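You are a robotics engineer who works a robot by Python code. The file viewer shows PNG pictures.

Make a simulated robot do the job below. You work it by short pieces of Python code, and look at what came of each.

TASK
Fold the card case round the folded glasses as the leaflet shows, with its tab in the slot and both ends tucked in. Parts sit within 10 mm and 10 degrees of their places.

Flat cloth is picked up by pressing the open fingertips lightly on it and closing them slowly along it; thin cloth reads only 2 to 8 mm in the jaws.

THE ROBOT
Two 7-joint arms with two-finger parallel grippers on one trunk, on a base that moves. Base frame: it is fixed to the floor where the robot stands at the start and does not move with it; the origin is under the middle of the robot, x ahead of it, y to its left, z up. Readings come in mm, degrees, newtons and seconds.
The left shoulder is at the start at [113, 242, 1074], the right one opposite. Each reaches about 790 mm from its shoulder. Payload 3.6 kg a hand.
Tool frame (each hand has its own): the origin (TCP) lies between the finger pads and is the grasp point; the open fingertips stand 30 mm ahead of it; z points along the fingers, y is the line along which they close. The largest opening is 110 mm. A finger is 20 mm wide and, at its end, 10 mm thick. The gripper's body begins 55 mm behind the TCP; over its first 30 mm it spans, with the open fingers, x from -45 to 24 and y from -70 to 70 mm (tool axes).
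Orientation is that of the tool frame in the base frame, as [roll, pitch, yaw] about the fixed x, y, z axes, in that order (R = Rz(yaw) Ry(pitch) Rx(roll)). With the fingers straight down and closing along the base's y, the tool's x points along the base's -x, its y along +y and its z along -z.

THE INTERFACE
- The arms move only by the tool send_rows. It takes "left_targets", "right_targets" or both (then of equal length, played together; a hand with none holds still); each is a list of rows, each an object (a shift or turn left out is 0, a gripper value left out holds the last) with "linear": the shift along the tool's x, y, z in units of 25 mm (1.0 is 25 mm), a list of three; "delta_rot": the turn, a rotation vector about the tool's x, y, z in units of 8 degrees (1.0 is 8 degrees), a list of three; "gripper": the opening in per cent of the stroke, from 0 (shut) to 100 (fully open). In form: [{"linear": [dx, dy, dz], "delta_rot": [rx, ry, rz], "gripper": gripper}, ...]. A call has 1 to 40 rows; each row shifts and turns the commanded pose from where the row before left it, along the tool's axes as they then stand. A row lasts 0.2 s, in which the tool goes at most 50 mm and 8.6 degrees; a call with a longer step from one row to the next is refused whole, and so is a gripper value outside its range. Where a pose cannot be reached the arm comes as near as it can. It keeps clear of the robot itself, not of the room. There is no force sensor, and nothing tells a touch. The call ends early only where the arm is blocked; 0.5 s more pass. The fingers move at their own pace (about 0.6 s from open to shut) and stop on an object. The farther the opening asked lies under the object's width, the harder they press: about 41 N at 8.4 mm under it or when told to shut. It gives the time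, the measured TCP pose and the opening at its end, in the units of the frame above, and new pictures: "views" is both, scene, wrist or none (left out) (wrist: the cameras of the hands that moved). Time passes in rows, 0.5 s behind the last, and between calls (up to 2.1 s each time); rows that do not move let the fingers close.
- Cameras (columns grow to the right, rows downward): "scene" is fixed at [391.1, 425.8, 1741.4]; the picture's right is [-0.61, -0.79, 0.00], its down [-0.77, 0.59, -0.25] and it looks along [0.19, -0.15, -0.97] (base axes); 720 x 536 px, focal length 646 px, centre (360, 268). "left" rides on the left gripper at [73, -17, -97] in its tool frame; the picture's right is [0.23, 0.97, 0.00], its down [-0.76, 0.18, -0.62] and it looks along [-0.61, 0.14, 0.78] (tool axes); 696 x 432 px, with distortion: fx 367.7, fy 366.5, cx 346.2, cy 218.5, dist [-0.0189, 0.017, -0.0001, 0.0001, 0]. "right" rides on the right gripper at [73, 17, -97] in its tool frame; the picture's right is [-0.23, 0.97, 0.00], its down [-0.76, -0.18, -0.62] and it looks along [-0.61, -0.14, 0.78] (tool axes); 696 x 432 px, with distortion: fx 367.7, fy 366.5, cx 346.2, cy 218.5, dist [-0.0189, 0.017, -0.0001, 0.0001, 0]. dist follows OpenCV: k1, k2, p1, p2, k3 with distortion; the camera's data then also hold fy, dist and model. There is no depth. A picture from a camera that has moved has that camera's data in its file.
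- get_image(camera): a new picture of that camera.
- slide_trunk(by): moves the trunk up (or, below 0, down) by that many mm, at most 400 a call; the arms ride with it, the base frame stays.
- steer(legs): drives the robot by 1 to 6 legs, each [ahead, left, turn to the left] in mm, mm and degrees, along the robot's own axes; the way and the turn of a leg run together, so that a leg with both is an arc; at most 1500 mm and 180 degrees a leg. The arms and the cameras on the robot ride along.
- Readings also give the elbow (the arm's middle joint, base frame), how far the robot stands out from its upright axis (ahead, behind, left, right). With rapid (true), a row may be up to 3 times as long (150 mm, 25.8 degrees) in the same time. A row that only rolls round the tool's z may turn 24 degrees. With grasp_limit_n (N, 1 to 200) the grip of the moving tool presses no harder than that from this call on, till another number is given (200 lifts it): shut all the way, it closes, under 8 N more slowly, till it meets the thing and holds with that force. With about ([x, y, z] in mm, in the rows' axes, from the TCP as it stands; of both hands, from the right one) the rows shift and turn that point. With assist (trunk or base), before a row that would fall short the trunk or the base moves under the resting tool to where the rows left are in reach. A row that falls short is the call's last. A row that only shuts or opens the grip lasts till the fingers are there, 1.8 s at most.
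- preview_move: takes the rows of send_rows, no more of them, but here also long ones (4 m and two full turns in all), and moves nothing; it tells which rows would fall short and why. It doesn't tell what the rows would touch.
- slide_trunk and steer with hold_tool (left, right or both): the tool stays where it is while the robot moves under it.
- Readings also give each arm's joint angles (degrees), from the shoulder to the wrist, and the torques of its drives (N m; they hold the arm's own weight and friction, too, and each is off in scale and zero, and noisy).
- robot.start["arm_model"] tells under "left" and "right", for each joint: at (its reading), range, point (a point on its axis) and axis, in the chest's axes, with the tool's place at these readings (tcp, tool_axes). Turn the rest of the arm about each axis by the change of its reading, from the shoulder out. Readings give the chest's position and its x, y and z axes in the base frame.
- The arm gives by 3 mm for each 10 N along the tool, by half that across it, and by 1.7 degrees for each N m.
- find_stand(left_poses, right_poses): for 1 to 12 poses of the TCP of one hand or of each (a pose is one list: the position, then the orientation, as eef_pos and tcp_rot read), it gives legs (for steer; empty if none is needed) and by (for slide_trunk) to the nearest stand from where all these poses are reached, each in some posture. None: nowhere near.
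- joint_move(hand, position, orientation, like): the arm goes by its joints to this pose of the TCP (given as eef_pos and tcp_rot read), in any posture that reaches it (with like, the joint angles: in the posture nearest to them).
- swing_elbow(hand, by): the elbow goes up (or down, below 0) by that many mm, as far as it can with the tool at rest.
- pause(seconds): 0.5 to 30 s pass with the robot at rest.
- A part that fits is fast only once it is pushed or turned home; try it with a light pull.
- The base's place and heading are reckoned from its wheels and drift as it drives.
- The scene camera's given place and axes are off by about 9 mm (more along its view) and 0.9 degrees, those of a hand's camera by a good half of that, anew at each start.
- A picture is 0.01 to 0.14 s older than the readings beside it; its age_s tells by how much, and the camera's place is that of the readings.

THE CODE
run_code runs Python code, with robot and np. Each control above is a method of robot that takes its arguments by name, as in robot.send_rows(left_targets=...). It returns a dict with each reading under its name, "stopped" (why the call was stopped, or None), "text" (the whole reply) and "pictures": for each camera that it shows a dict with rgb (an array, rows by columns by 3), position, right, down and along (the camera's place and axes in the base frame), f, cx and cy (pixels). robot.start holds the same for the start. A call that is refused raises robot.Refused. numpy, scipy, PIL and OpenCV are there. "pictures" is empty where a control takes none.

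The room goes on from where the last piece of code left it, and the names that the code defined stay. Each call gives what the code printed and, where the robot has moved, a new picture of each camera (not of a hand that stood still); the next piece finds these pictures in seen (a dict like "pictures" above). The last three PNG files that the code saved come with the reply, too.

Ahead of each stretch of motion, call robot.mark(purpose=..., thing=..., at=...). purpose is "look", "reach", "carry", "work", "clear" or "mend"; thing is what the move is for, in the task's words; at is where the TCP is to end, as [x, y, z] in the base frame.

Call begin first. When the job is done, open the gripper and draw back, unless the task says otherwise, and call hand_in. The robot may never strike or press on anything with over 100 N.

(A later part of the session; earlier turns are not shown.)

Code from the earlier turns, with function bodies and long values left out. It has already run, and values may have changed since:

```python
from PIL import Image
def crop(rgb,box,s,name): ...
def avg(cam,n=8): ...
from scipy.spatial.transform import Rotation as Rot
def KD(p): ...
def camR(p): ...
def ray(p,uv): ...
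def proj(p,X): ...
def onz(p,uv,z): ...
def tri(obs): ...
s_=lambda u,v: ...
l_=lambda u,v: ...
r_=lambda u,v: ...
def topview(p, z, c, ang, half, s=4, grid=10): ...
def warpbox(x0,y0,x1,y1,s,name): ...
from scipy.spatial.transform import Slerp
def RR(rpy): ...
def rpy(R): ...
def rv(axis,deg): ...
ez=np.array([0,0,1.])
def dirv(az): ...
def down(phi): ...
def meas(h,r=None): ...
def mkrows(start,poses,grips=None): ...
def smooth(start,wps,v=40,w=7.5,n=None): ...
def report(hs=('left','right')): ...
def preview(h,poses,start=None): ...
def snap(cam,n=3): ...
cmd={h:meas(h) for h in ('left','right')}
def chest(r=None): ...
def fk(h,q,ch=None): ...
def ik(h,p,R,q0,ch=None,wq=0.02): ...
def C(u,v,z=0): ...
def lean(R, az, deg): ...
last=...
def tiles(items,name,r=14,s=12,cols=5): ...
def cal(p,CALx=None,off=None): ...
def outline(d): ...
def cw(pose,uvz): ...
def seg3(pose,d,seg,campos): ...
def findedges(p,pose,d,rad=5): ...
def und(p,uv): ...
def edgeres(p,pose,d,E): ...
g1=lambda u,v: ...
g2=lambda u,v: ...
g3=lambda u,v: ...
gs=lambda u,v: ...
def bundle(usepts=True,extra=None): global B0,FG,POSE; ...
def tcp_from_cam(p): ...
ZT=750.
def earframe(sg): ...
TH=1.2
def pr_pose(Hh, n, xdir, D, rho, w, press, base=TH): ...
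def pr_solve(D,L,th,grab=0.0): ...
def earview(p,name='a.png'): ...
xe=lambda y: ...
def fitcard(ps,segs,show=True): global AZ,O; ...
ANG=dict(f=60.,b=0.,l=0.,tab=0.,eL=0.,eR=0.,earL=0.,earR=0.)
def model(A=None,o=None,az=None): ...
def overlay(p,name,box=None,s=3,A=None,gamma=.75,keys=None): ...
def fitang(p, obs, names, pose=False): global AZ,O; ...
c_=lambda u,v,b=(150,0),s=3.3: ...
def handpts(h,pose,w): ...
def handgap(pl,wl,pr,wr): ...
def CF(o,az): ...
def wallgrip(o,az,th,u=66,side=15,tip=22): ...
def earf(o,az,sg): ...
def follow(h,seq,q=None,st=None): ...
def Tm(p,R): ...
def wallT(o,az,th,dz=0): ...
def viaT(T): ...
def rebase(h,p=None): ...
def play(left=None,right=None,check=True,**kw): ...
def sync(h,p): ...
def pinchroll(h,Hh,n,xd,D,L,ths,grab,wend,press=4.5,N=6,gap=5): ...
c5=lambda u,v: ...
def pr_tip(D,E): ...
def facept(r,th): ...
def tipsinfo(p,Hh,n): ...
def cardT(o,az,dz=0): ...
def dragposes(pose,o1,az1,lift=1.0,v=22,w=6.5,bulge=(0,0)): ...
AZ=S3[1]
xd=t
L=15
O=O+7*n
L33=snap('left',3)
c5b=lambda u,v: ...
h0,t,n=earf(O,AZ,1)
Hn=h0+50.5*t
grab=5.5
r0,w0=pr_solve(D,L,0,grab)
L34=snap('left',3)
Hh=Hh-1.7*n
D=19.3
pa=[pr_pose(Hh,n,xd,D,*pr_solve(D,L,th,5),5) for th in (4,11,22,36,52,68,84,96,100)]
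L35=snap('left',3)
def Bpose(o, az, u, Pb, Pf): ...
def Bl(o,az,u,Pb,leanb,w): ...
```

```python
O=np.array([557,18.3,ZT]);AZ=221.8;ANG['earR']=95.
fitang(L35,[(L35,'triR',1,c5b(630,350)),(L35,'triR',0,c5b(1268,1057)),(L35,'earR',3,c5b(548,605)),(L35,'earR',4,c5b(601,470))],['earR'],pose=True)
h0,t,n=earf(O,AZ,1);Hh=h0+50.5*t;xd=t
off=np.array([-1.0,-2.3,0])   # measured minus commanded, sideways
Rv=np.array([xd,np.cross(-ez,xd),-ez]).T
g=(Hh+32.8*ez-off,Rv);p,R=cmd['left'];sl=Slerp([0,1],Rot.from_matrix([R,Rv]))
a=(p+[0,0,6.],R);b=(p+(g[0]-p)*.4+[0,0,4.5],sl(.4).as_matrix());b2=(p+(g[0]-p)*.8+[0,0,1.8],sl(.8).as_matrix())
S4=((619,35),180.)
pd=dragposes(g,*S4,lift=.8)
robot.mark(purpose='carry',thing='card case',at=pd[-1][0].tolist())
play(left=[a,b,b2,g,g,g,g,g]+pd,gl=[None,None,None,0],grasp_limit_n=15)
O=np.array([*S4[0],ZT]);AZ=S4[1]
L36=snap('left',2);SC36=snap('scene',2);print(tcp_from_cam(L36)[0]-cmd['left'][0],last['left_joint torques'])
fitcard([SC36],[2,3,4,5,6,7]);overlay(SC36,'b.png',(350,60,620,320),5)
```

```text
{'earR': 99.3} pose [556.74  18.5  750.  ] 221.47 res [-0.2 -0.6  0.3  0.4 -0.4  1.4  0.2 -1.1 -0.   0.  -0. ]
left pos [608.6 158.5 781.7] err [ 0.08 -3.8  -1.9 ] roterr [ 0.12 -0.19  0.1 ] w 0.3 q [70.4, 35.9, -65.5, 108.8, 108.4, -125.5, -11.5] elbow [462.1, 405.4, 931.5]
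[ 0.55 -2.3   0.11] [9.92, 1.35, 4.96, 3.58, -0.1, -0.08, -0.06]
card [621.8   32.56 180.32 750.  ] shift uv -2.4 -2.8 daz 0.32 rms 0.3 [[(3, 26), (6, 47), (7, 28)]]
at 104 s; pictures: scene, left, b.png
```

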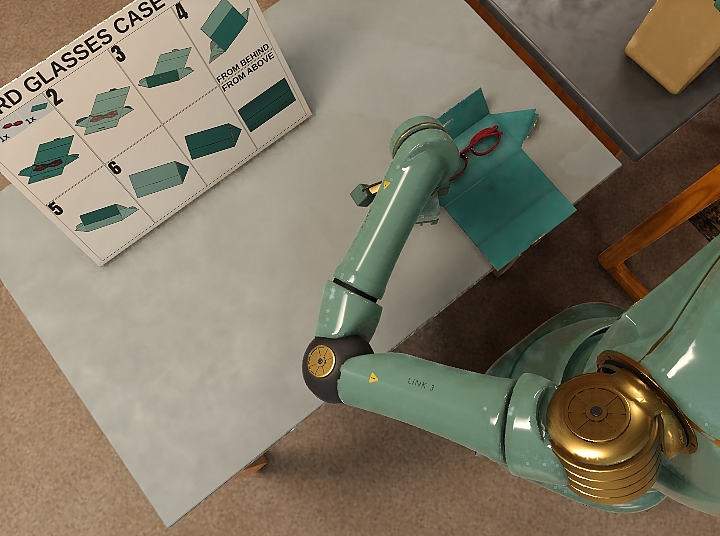

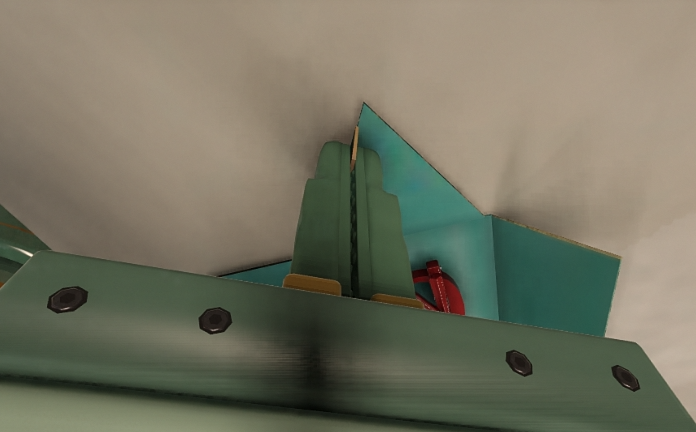

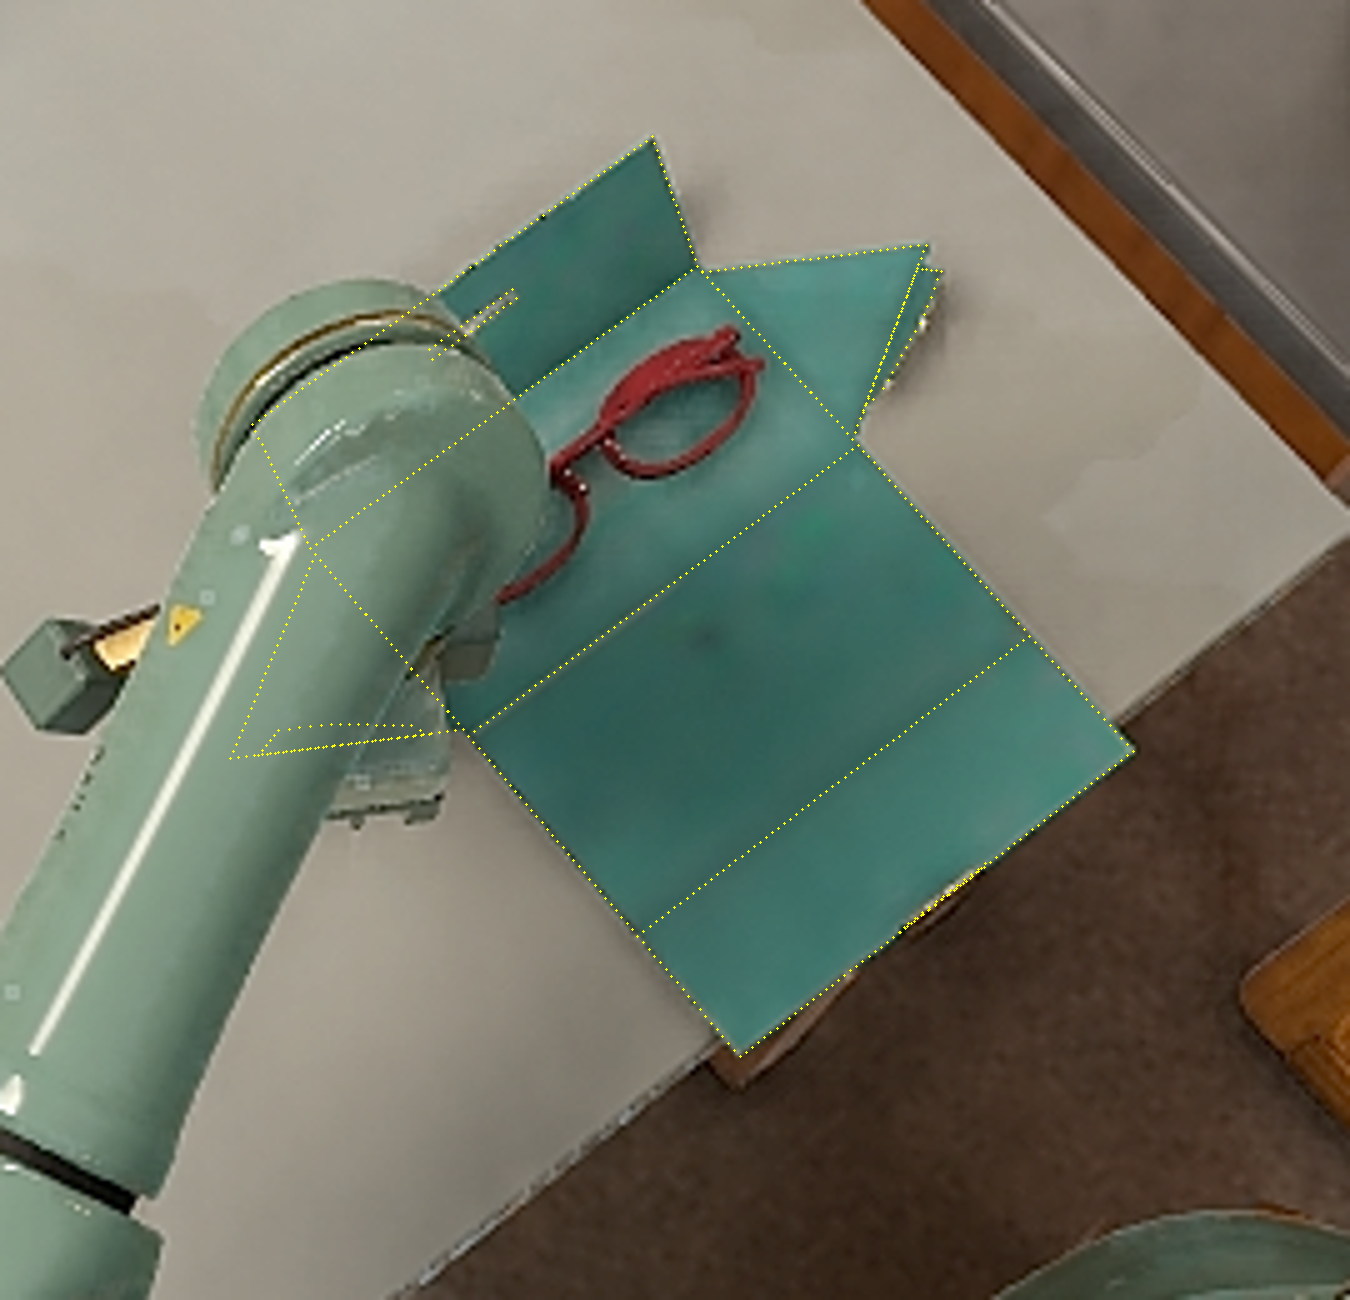

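```python
sync('left',L36);ANG['earR']=50.
Hh=C(40,124.9);n=dirv(AZ);xd=dirv(AZ-90);D=48;L=49
r0,w0=pr_solve(D,L,0,7)
hov=pr_pose(Hh,n,xd,D,r0,w0+7,-16)
p,R=cmd['left']
robot.mark(purpose='reach',thing='lid of the card case',at=hov[0].tolist())
pb=smooth((p+[0,0,1],R),[(p+[-3,-2,26],R),(C(70,95,62),down(80)),hov],v=32)
play(left=[(p,R),(p+[0,0,1],R)]+pb,gl=[30,None,None,None,None,w0+7],grasp_limit_n=30)
L37=snap('left',3);print(tcp_from_cam(L37)[0]-cmd['left'][0],last['left_joint torques'])
overlay(L37,'a.png',(100,0,646,330),3)
```

```text
left pos [489.8  71.  791.6] err [-0.66 -0.83 -1.11] roterr [-0.1   0.15  0.08] w 103.6 q [79.5, 26.7, -85.8, 129.6, 105.6, -123.3, 52.6] elbow [497.6, 357.3, 949.9]
[-0.5  -0.85 -0.7 ] [8.15, 0.22, 4.65, 3.57, -0.16, -0.04, -0.1]
at 106 s; pictures: scene, left, a.png
```

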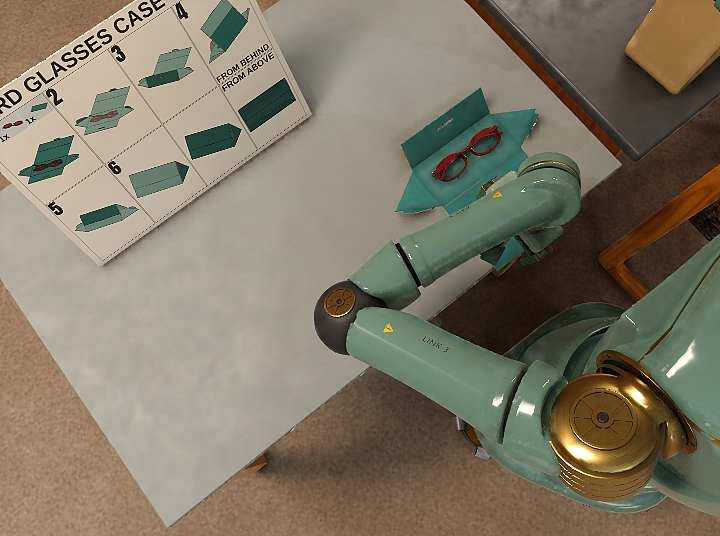

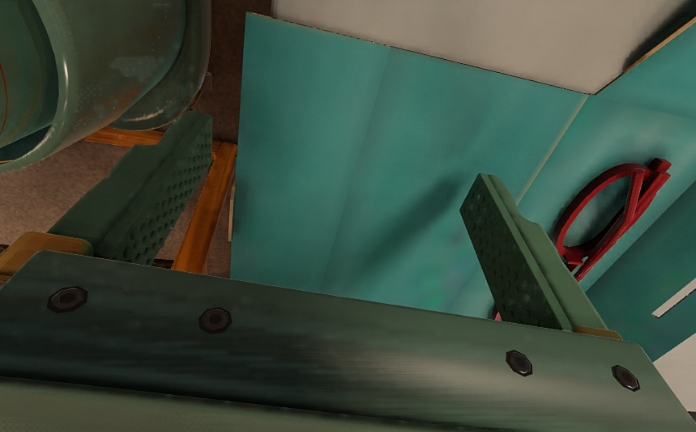

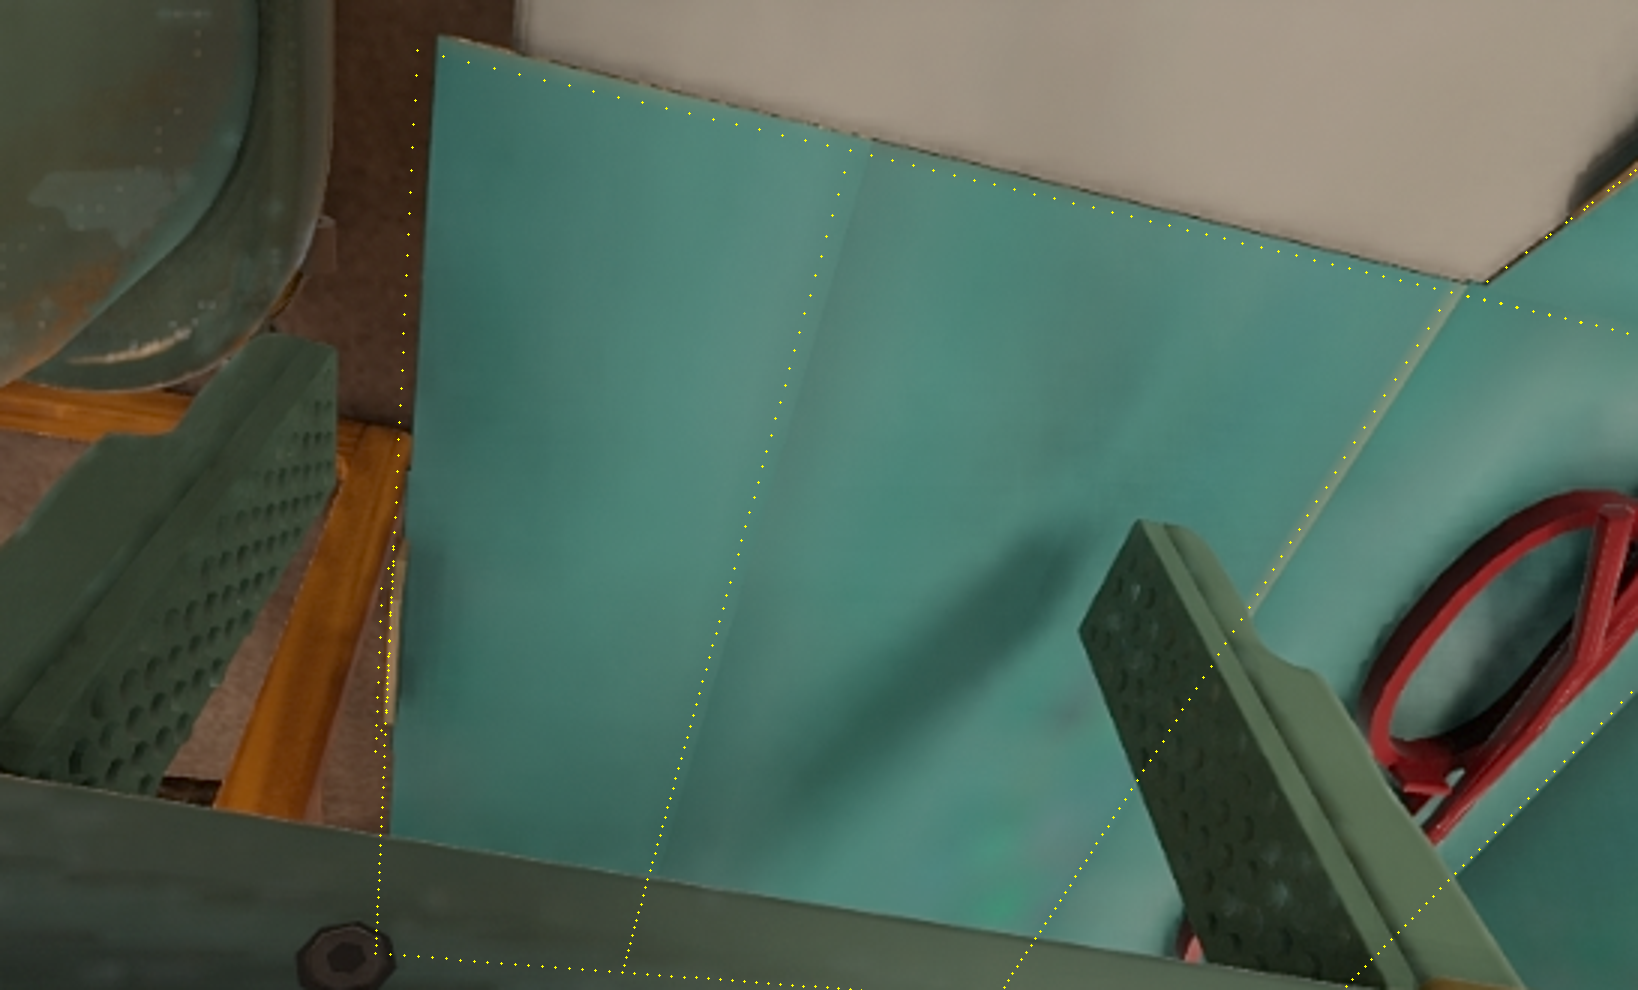

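```python
c3=lambda u,v:c_(u,v,(100,0),3)
fitang(L37,[(L37,'lid',2,c3(439,36)),(L37,'triR',2,c3(1488,284)),(L37,'tab',1,c3(404,520))][:2],[],pose=True)
sync('left',L37)
Hh=C(40,124.6);n=dirv(AZ);xd=dirv(AZ-90)
robot.mark(purpose='work',thing='lid of the card case',at=pr_pose(Hh,n,xd,D,*pr_solve(D,L,100,7),0)[0].tolist())
a=pr_pose(Hh,n,xd,D,r0,w0+7,-6);b=pr_pose(Hh,n,xd,D,r0,w0+7,-1);c=pr_pose(Hh,n,xd,D,r0,w0+7,4.5);c2=pr_pose(Hh,n,xd,D,r0,w0,4.5)
print([pr_solve(D,L,th,7) for th in (0,60,90,100,105)])
play(left=[a,b,c,c,c2,c2,c2,c2],gl=[None]*4+[62],grasp_limit_n=8)
L38=snap('left',2);print(tcp_from_cam(L38)[0]-cmd['left'][0],last['left_joint torques'],tipsinfo(L38,Hh,n))
```

```text
{} pose [623.8   34.47 750.  ] 180.31 res [-0.5 -0.   0.7  0.5  0.1  0.1 -0. ]
[array([-4.85, 96.75]), array([22.78, 82.79]), array([35.12, 66.08]), array([38.82, 59.31]), array([40.54, 55.72])]
left pos [496.3  74.4 777.3] err [0.06 0.63 4.79] roterr [-0.1  -0.55  0.09] w 97.6 q [76.0, 27.7, -84.9, 128.1, 101.4, -123.2, 49.5] elbow [486.4, 360.9, 932.3]
[-0.75  1.71  4.59] [6.59, 0.67, 2.89, 1.03, -0.13, -0.02, -0.13] [array([49.24, -7.37]), array([-47.93,   1.83])]
at 108 s; pictures: scene, left
```

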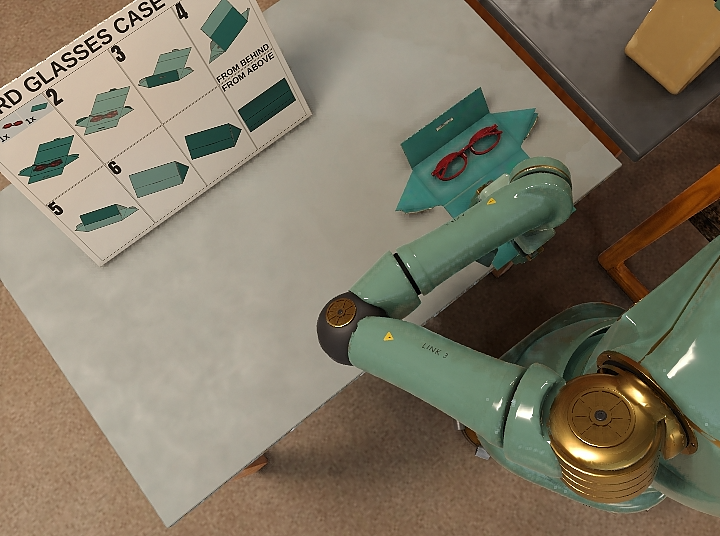

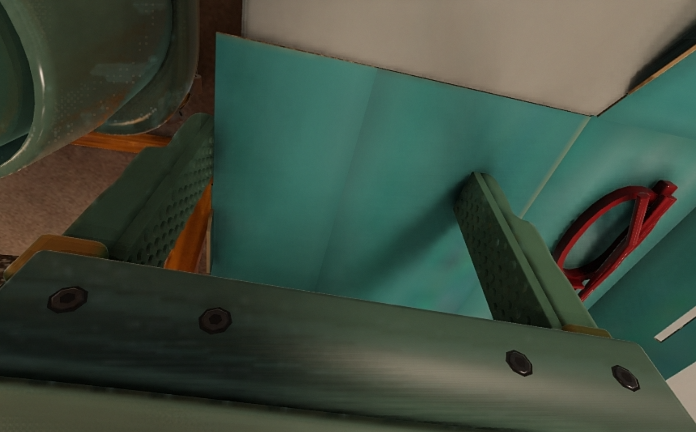

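```python
pa=[pr_pose(Hh,n,xd,D,*pr_solve(D,L,th,7),4.5) for th in (3,10,22,36,50,64,78,90,98,101)]
play(left=pa,gl=[58.5])
L39=snap('left',2);print(tcp_from_cam(L39)[0]-cmd['left'][0],last['left_joint torques'],tipsinfo(L39,Hh,n))
overlay(L39,'a.png',(100,0,646,330),3,A=dict(l=100))
```

```text
left pos [545.6  76.7 800. ] err [0.62 2.66 6.36] roterr [ 0.2  -0.17  0.08] w 62.0 q [84.4, 20.4, -84.0, 85.6, 153.5, -129.7, 25.3] elbow [515.9, 324.4, 971.0]
[0.63 2.88 6.44] [8.72, 0.36, 2.7, 0.82, -1.04, -0.16, -0.12] [array([-3.68, 46.36]), array([-51.77,   7.24])]
at 113 s; pictures: scene, left, a.png
```

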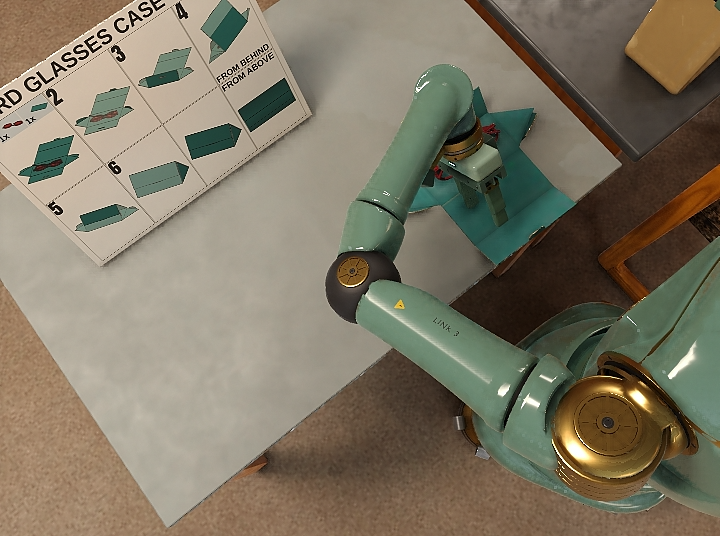

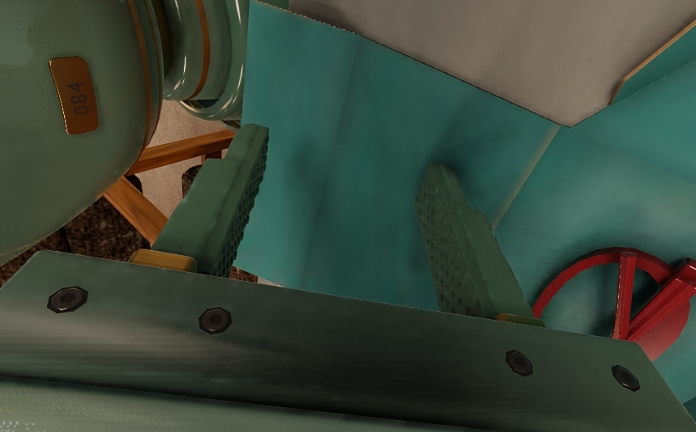

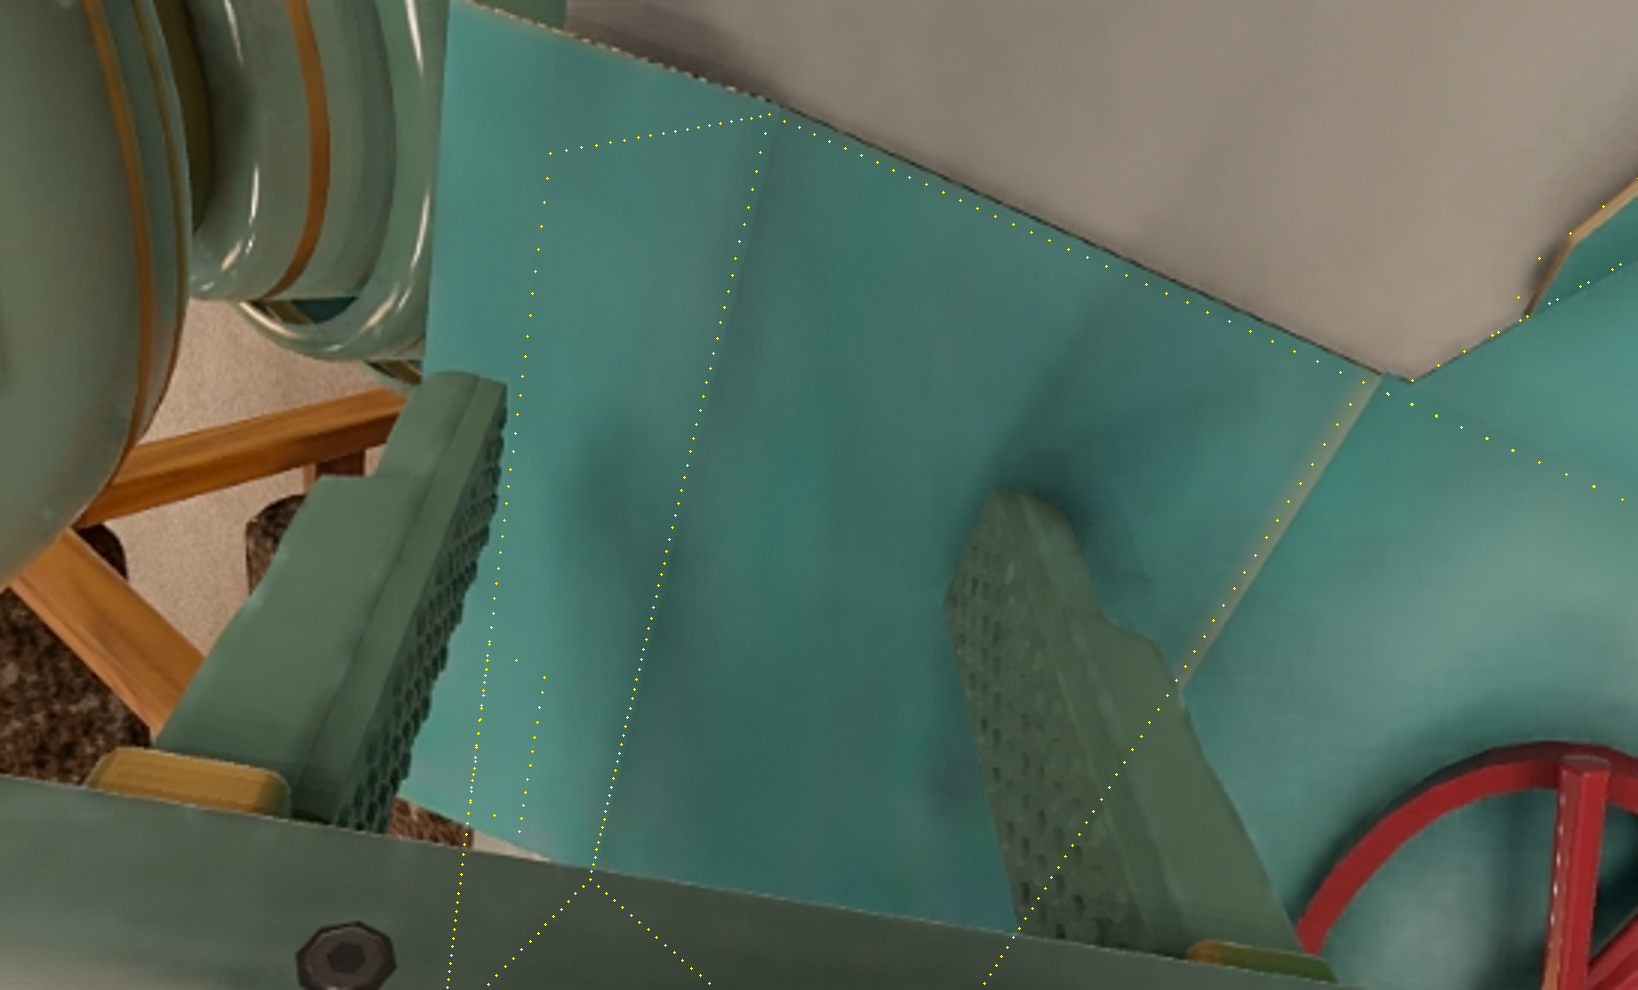

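```python
ANG['l']=10.
fitang(L39,[(L39,'lid',2,c3(452,2)),(L39,'triR',2,c3(1412,381)),(L39,'back',2,c3(780,104))],['l'],pose=True)
robot.mark(purpose='mend',thing='lid of the card case',at=pr_pose(Hh,n,xd,D,r0,w0,0)[0].tolist())
r1,w1=pr_solve(D,L,9,11);print(r1,w1)
pa=[pr_pose(Hh,n,xd,D,r,w,pz) for r,w,pz in((38,60,0),(35,70,-2),(29,95,-2),(22,104,-2),(15,104,-2),(8,104,-2),(2,104,-2),(r1,104,-1),(r1,104,4.5))]
play(left=pa,gl=[None,104],grasp_limit_n=30,quiet=True)
c2=pr_pose(Hh,n,xd,D,r1,w1,4.5)
play(left=[c2]*4,gl=[57],grasp_limit_n=11)
L40=snap('left',2);print(tcp_from_cam(L40)[0]-cmd['left'][0],last['left_joint torques'],tipsinfo(L40,Hh,n))
```

```text
{'l': 21.9} pose [625.68  36.98 750.  ] 180.76 res [-0.1 -0.5  0.1 -0.2 -0.1  0.7  0.1  0.1  0. ]
-2.6935479116234133 96.07980728751858
left pos [497.9  73.8 778.6] err [0.32 0.02 4.19] roterr [ 0.   -0.81 -0.01] w 86.2 q [77.1, 27.9, -84.9, 126.9, 103.5, -121.5, 47.6] elbow [490.1, 361.5, 939.4]
[1.64 1.61 5.04] [7.13, 0.35, 2.79, 1.23, -0.1, 0.0, -0.12] [array([41.03, -3.  ]), array([-45.02,   1.99])]
at 117 s; pictures: scene, left
```

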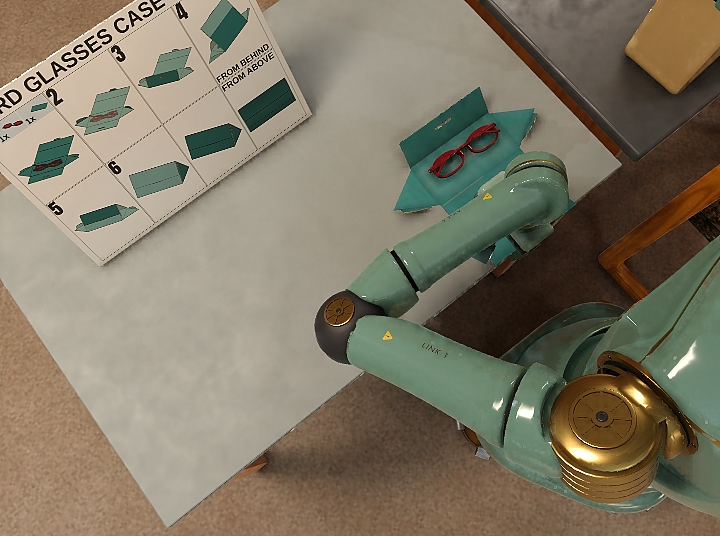

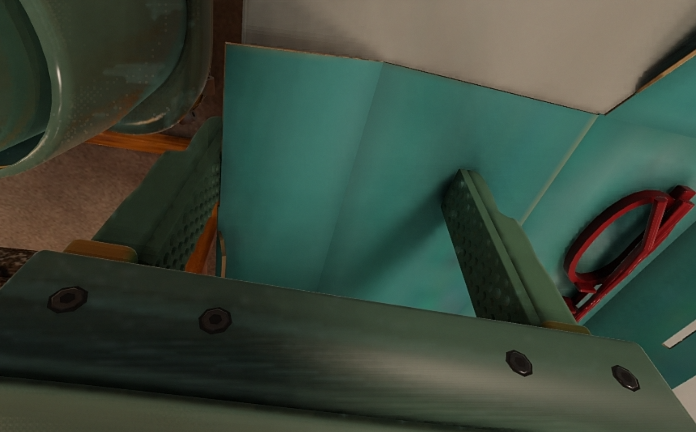

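```python
fitang(L40,[(L40,'lid',2,(225.5,42.7)),(L40,'triR',2,(603.5,114.5)),(L40,'back',2,(382,61.5))],['l'],pose=True)
Hn=C(40,124.9);ti=tipsinfo(L40,Hn,n);print(ti,(Hn-Hh)@n)
D=-ti[1][0]-.3;Hh2=Hn-n*((tcp_from_cam(L40)[0]-cmd['left'][0])@n)*.5
th0=ANG['l'];gr=49*np.sin(np.radians(th0))-ti[0][1];print(D,gr,[pr_solve(D,L,th,gr) for th in (th0,50,75,90,100,105)])
print(pr_pose(Hh2,n,xd,D,*pr_solve(D,L,th0,gr),4.5)[0]-cmd['left'][0])
```

```text
{'l': 23.4} pose [627.19  35.35 750.  ] 179.81 res [-0.4  0.2  1.1  1.  -0.5 -0.7  0.  -0.  -0. ]
[array([44.49, -3.  ]), array([-41.56,   1.99])] -3.458750603309025
41.260000000000005 22.457980374984555 [array([-2.77, 85.49]), array([ 9.68, 78.21]), array([20.01, 66.69]), array([25.35, 57.78]), array([28.34, 51.04]), array([29.59, 47.44])]
[1.14 1.96 0.19]
at 117 s; pictures: none, as the robot has not moved
```

```python
Hh=Hh2-(pr_pose(Hh2,n,xd,D,*pr_solve(D,L,th0,gr),4.5)[0]-cmd['left'][0])*[1,1,0]
robot.mark(purpose='work',thing='lid of the card case',at=pr_pose(Hh,n,xd,D,*pr_solve(D,L,100,gr),0)[0].tolist())
pa=[pr_pose(Hh,n,xd,D,*pr_solve(D,L,th,gr),4.5) for th in (th0,th0,28,35,44,53,61,69,76,83,89,95,99,101)]
play(left=pa,gl=[51])
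L41=snap('left',2);print(tcp_from_cam(L41)[0]-cmd['left'][0],last['left_joint torques'],tipsinfo(L41,Hn,n))
overlay(L41,'a.png',(100,0,646,330),3,A=dict(l=100))
```

```text
left pos [535.9  75.3 793.4] err [0.97 1.32 4.51] roterr [ 0.2  -0.2  -0.02] w 49.9 q [82.2, 23.3, -81.3, 97.0, 140.1, -124.7, 28.6] elbow [509.8, 338.3, 963.2]
[-0.04  2.79  3.73] [8.45, -0.35, 2.75, 0.55, -0.92, -0.15, -0.17] [array([ 3.79, 28.2 ]), array([-40.04,   4.34])]
at 120 s; pictures: scene, left, a.png
```

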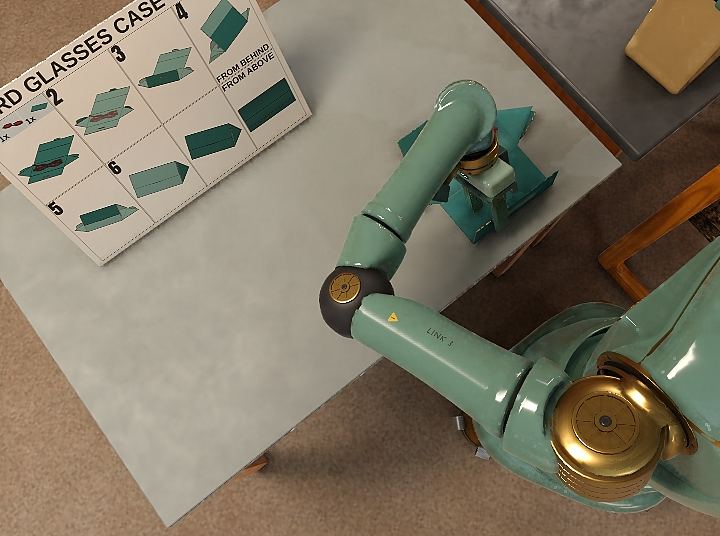

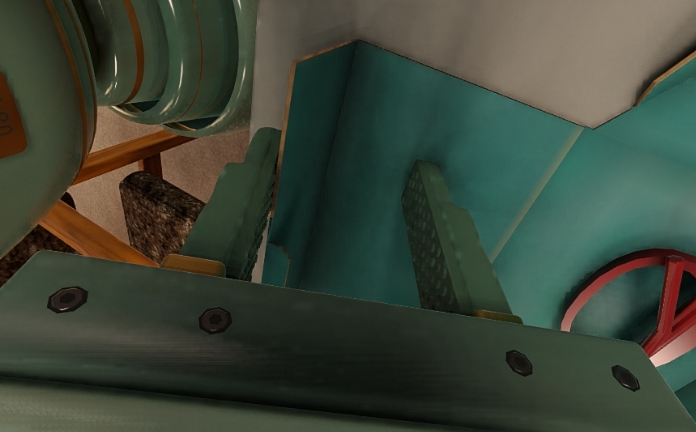

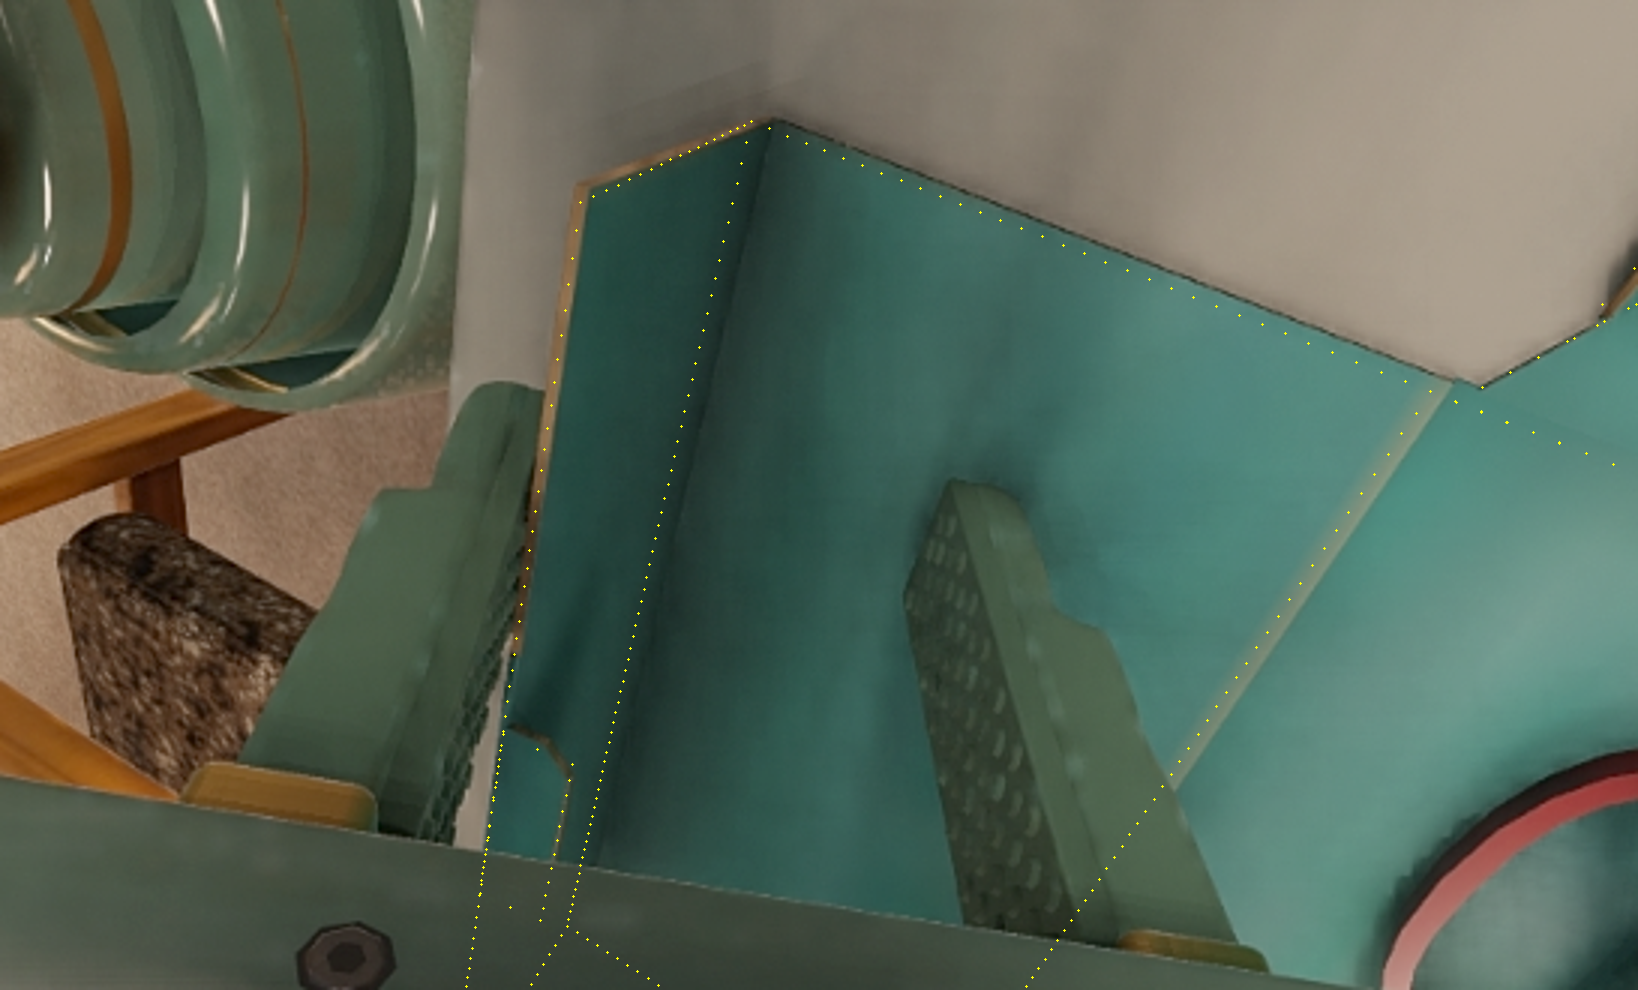

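```python
ANG['l']=97.
fitang(L41,[(L41,'lid',2,c3(582,186)),(L41,'triR',2,c3(1482,386)),(L41,'back',2,c3(768,119)),(L41,'earR',0,c3(1606,318))],['l'],pose=True)
def Apose(o,az,vpin,w,rho,lam=40,ulow=91.5,press=0,sg=1):
    # fingers lean outward over the end sg; the back finger's lower tip edge pins the triangle
    c=CF(o,az);U=dirv(az-90)*sg;V=dirv(az);l=np.radians(lam);r=np.radians(rho)
    y=-np.cos(r)*V+np.sin(r)*ez;upv=np.sin(r)*V+np.cos(r)*ez
    z=-np.sin(l)*U-np.cos(l)*upv;x=np.cos(l)*U-np.sin(l)*upv
    Pi=c(sg*ulow,vpin,TH+max(0,8*np.sin(r)))
    return Pi+w/2*y-9.6*x-30*z-press*ez,np.array([x,np.cross(z,x),z]).T
seq=((27,56),(23.5,65),(19,75),(14,83),(9,88))
pa=[pr_pose(Hh,n,xd,D,r,w,4) for r,w in seq]
pa=[cmd['left']]+pa;g=[None]+[None]+[w for r,w in seq]
e=(pa[-1][0]+[43,0,1],pa[-1][1]);pd=smooth(pa[-1],[e],v=11)
robot.mark(purpose='carry',thing='card case',at=e[0].tolist())
play(left=pa[1:]+pd,gl=g[1:],grasp_limit_n=30)
O=O+[43,0,0];ANG['l']=49.
hov=Apose(O,AZ,5,82,2,ulow=91.5+9,press=-12)
p,R=cmd['left']
pb=smooth((p,R),[(p+[0,3,30],R),(C(105,45,95),Slerp([0,1],Rot.from_matrix([R,hov[1]]))(.5).as_matrix()),hov],v=28)
robot.mark(purpose='reach',thing='front wall of the card case',at=hov[0].tolist())
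play(left=pb,gl=[None,None,None,None,82])
L42=snap('left',3);SC42=snap('scene',2);print(tcp_from_cam(L42)[0]-cmd['left'][0],last['left_joint torques'])
overlay(L42,'a.png',(100,0,646,330),3)
overlay(SC42,'b.png',(330,40,600,300),5)
```

```text
{'l': 98.3} pose [629.76  38.29 750.  ] 180.6 res [-0.2  0.7  1.   0.2 -1.5 -1.2  0.   0.4  0.1  0.1  0. ]
left pos [545.5  74.6 788.9] err [-0.55  0.79  3.01] roterr [-0.1  -0.5  -0.21] w 87.3 q [80.0, 26.1, -79.6, 110.4, 118.5, -121.0, 33.5] elbow [498.1, 351.0, 954.6]
left pos [704.1 152.1 793.3] err [-2.43  1.02 -0.74] roterr [-0.13 -0.07  0.03] w 81.8 q [60.3, 33.7, -41.9, 84.3, 113.1, -94.7, -30.9] elbow [442.1, 399.6, 901.5]
[-1.7   2.13 -0.43] [10.71, 2.28, 4.74, 5.63, 0.21, 0.28, -0.03]
at 125 s; pictures: scene, left, a.png, b.png
```

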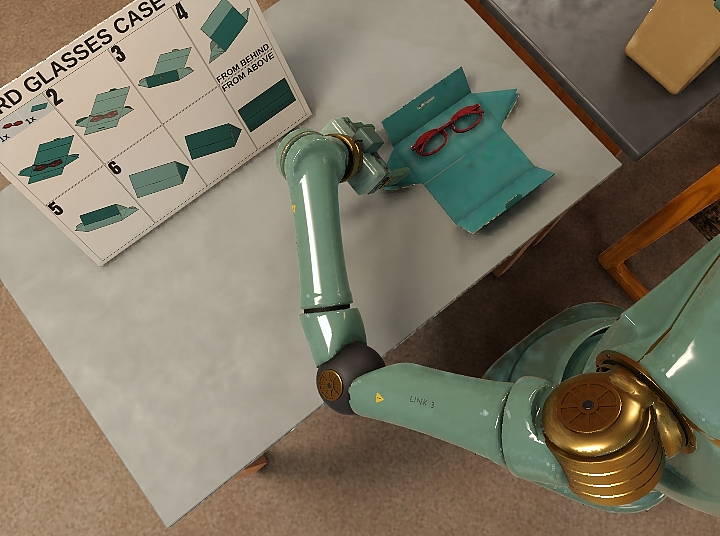

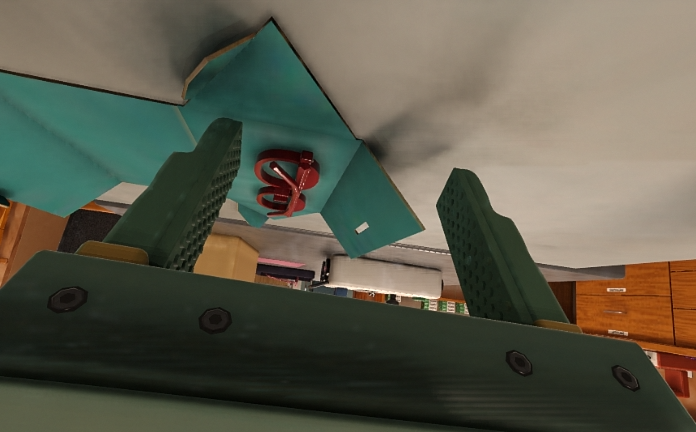

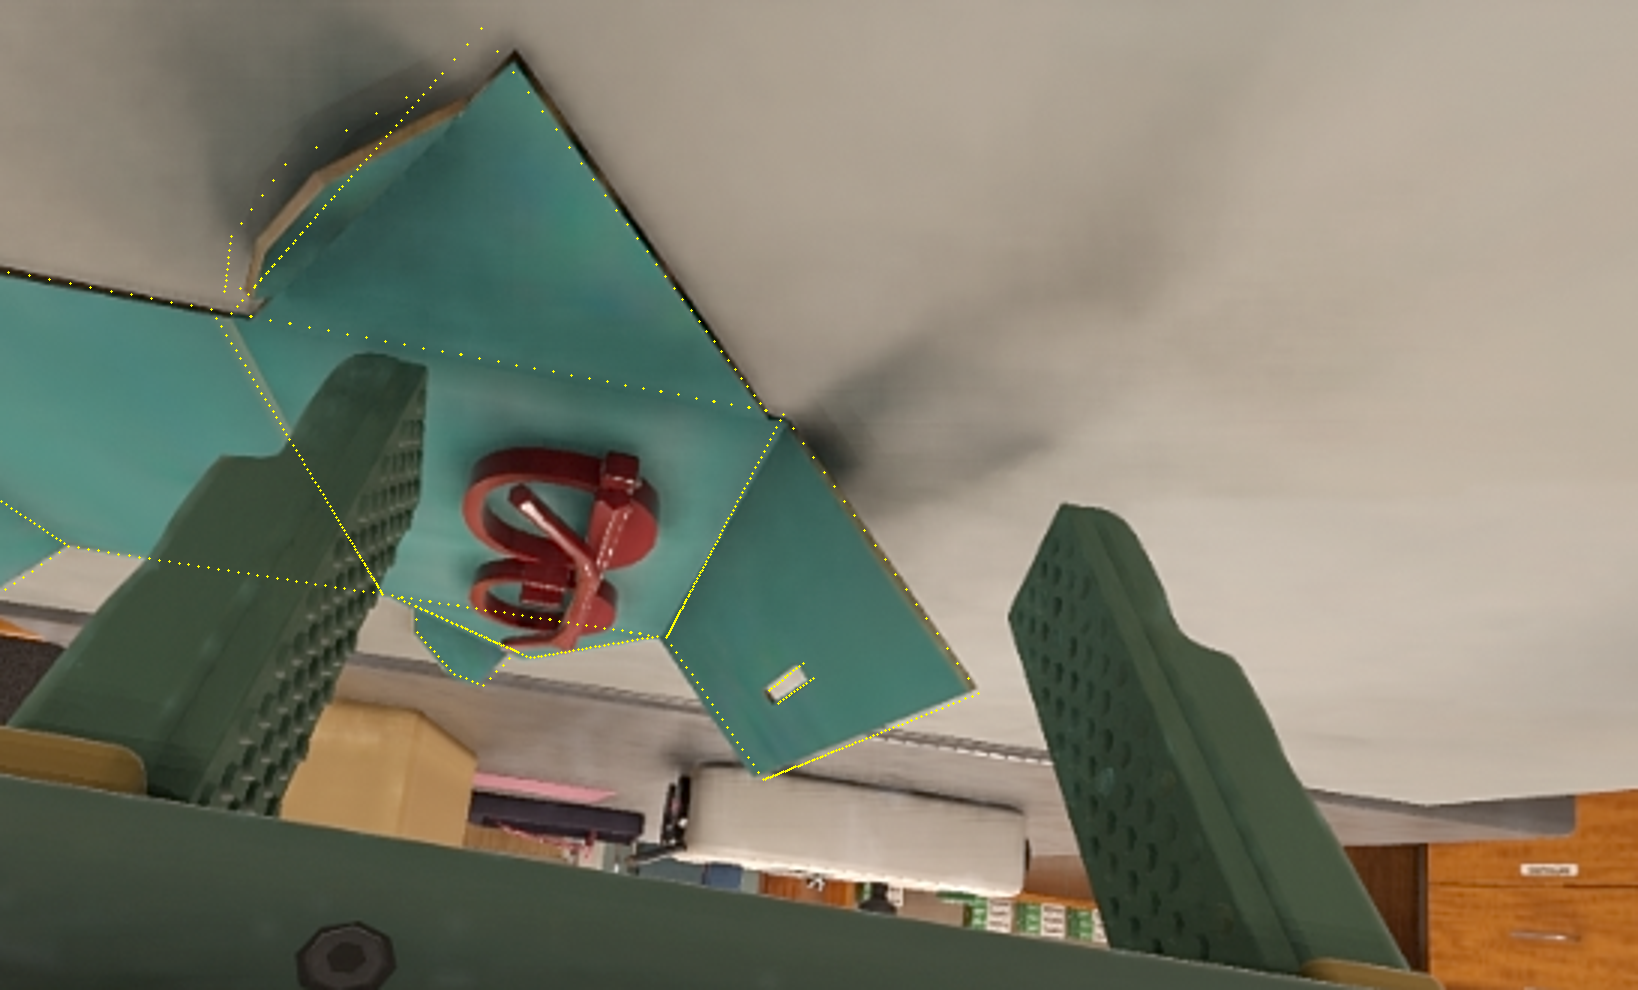

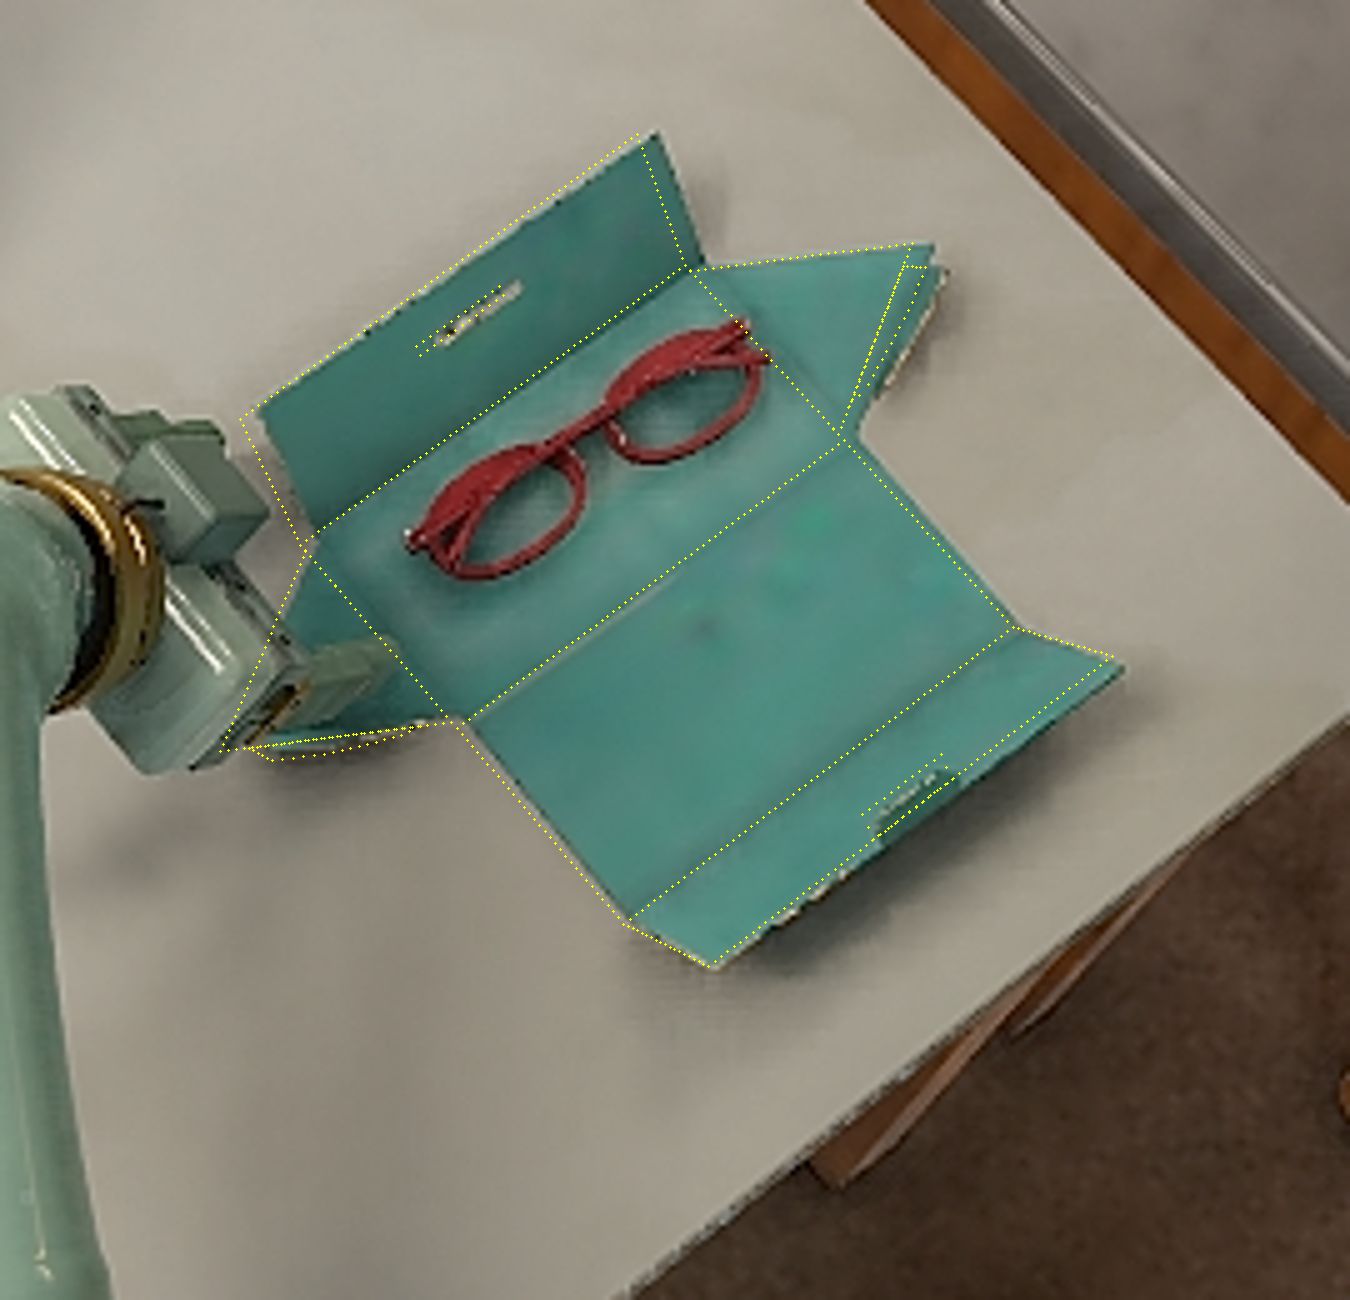

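```python
import inspect
L43=snap('left',4);SC43=snap('scene',4)
overlay(L43,'a.png',box=(100,0,520,300),s=3)
Image.fromarray(L43['rgb']).resize((1392,864),Image.BICUBIC).save('b.png')
pc=proj(cal(SC43),C(0,0,0))[0];print(pc)
overlay(SC43,'c.png',box=(int(pc[0])-110,int(pc[1])-100,int(pc[0])+110,int(pc[1])+100),s=5)
```

```text
[444.63 138.67]
at 125 s; pictures: a.png, b.png, c.png
```

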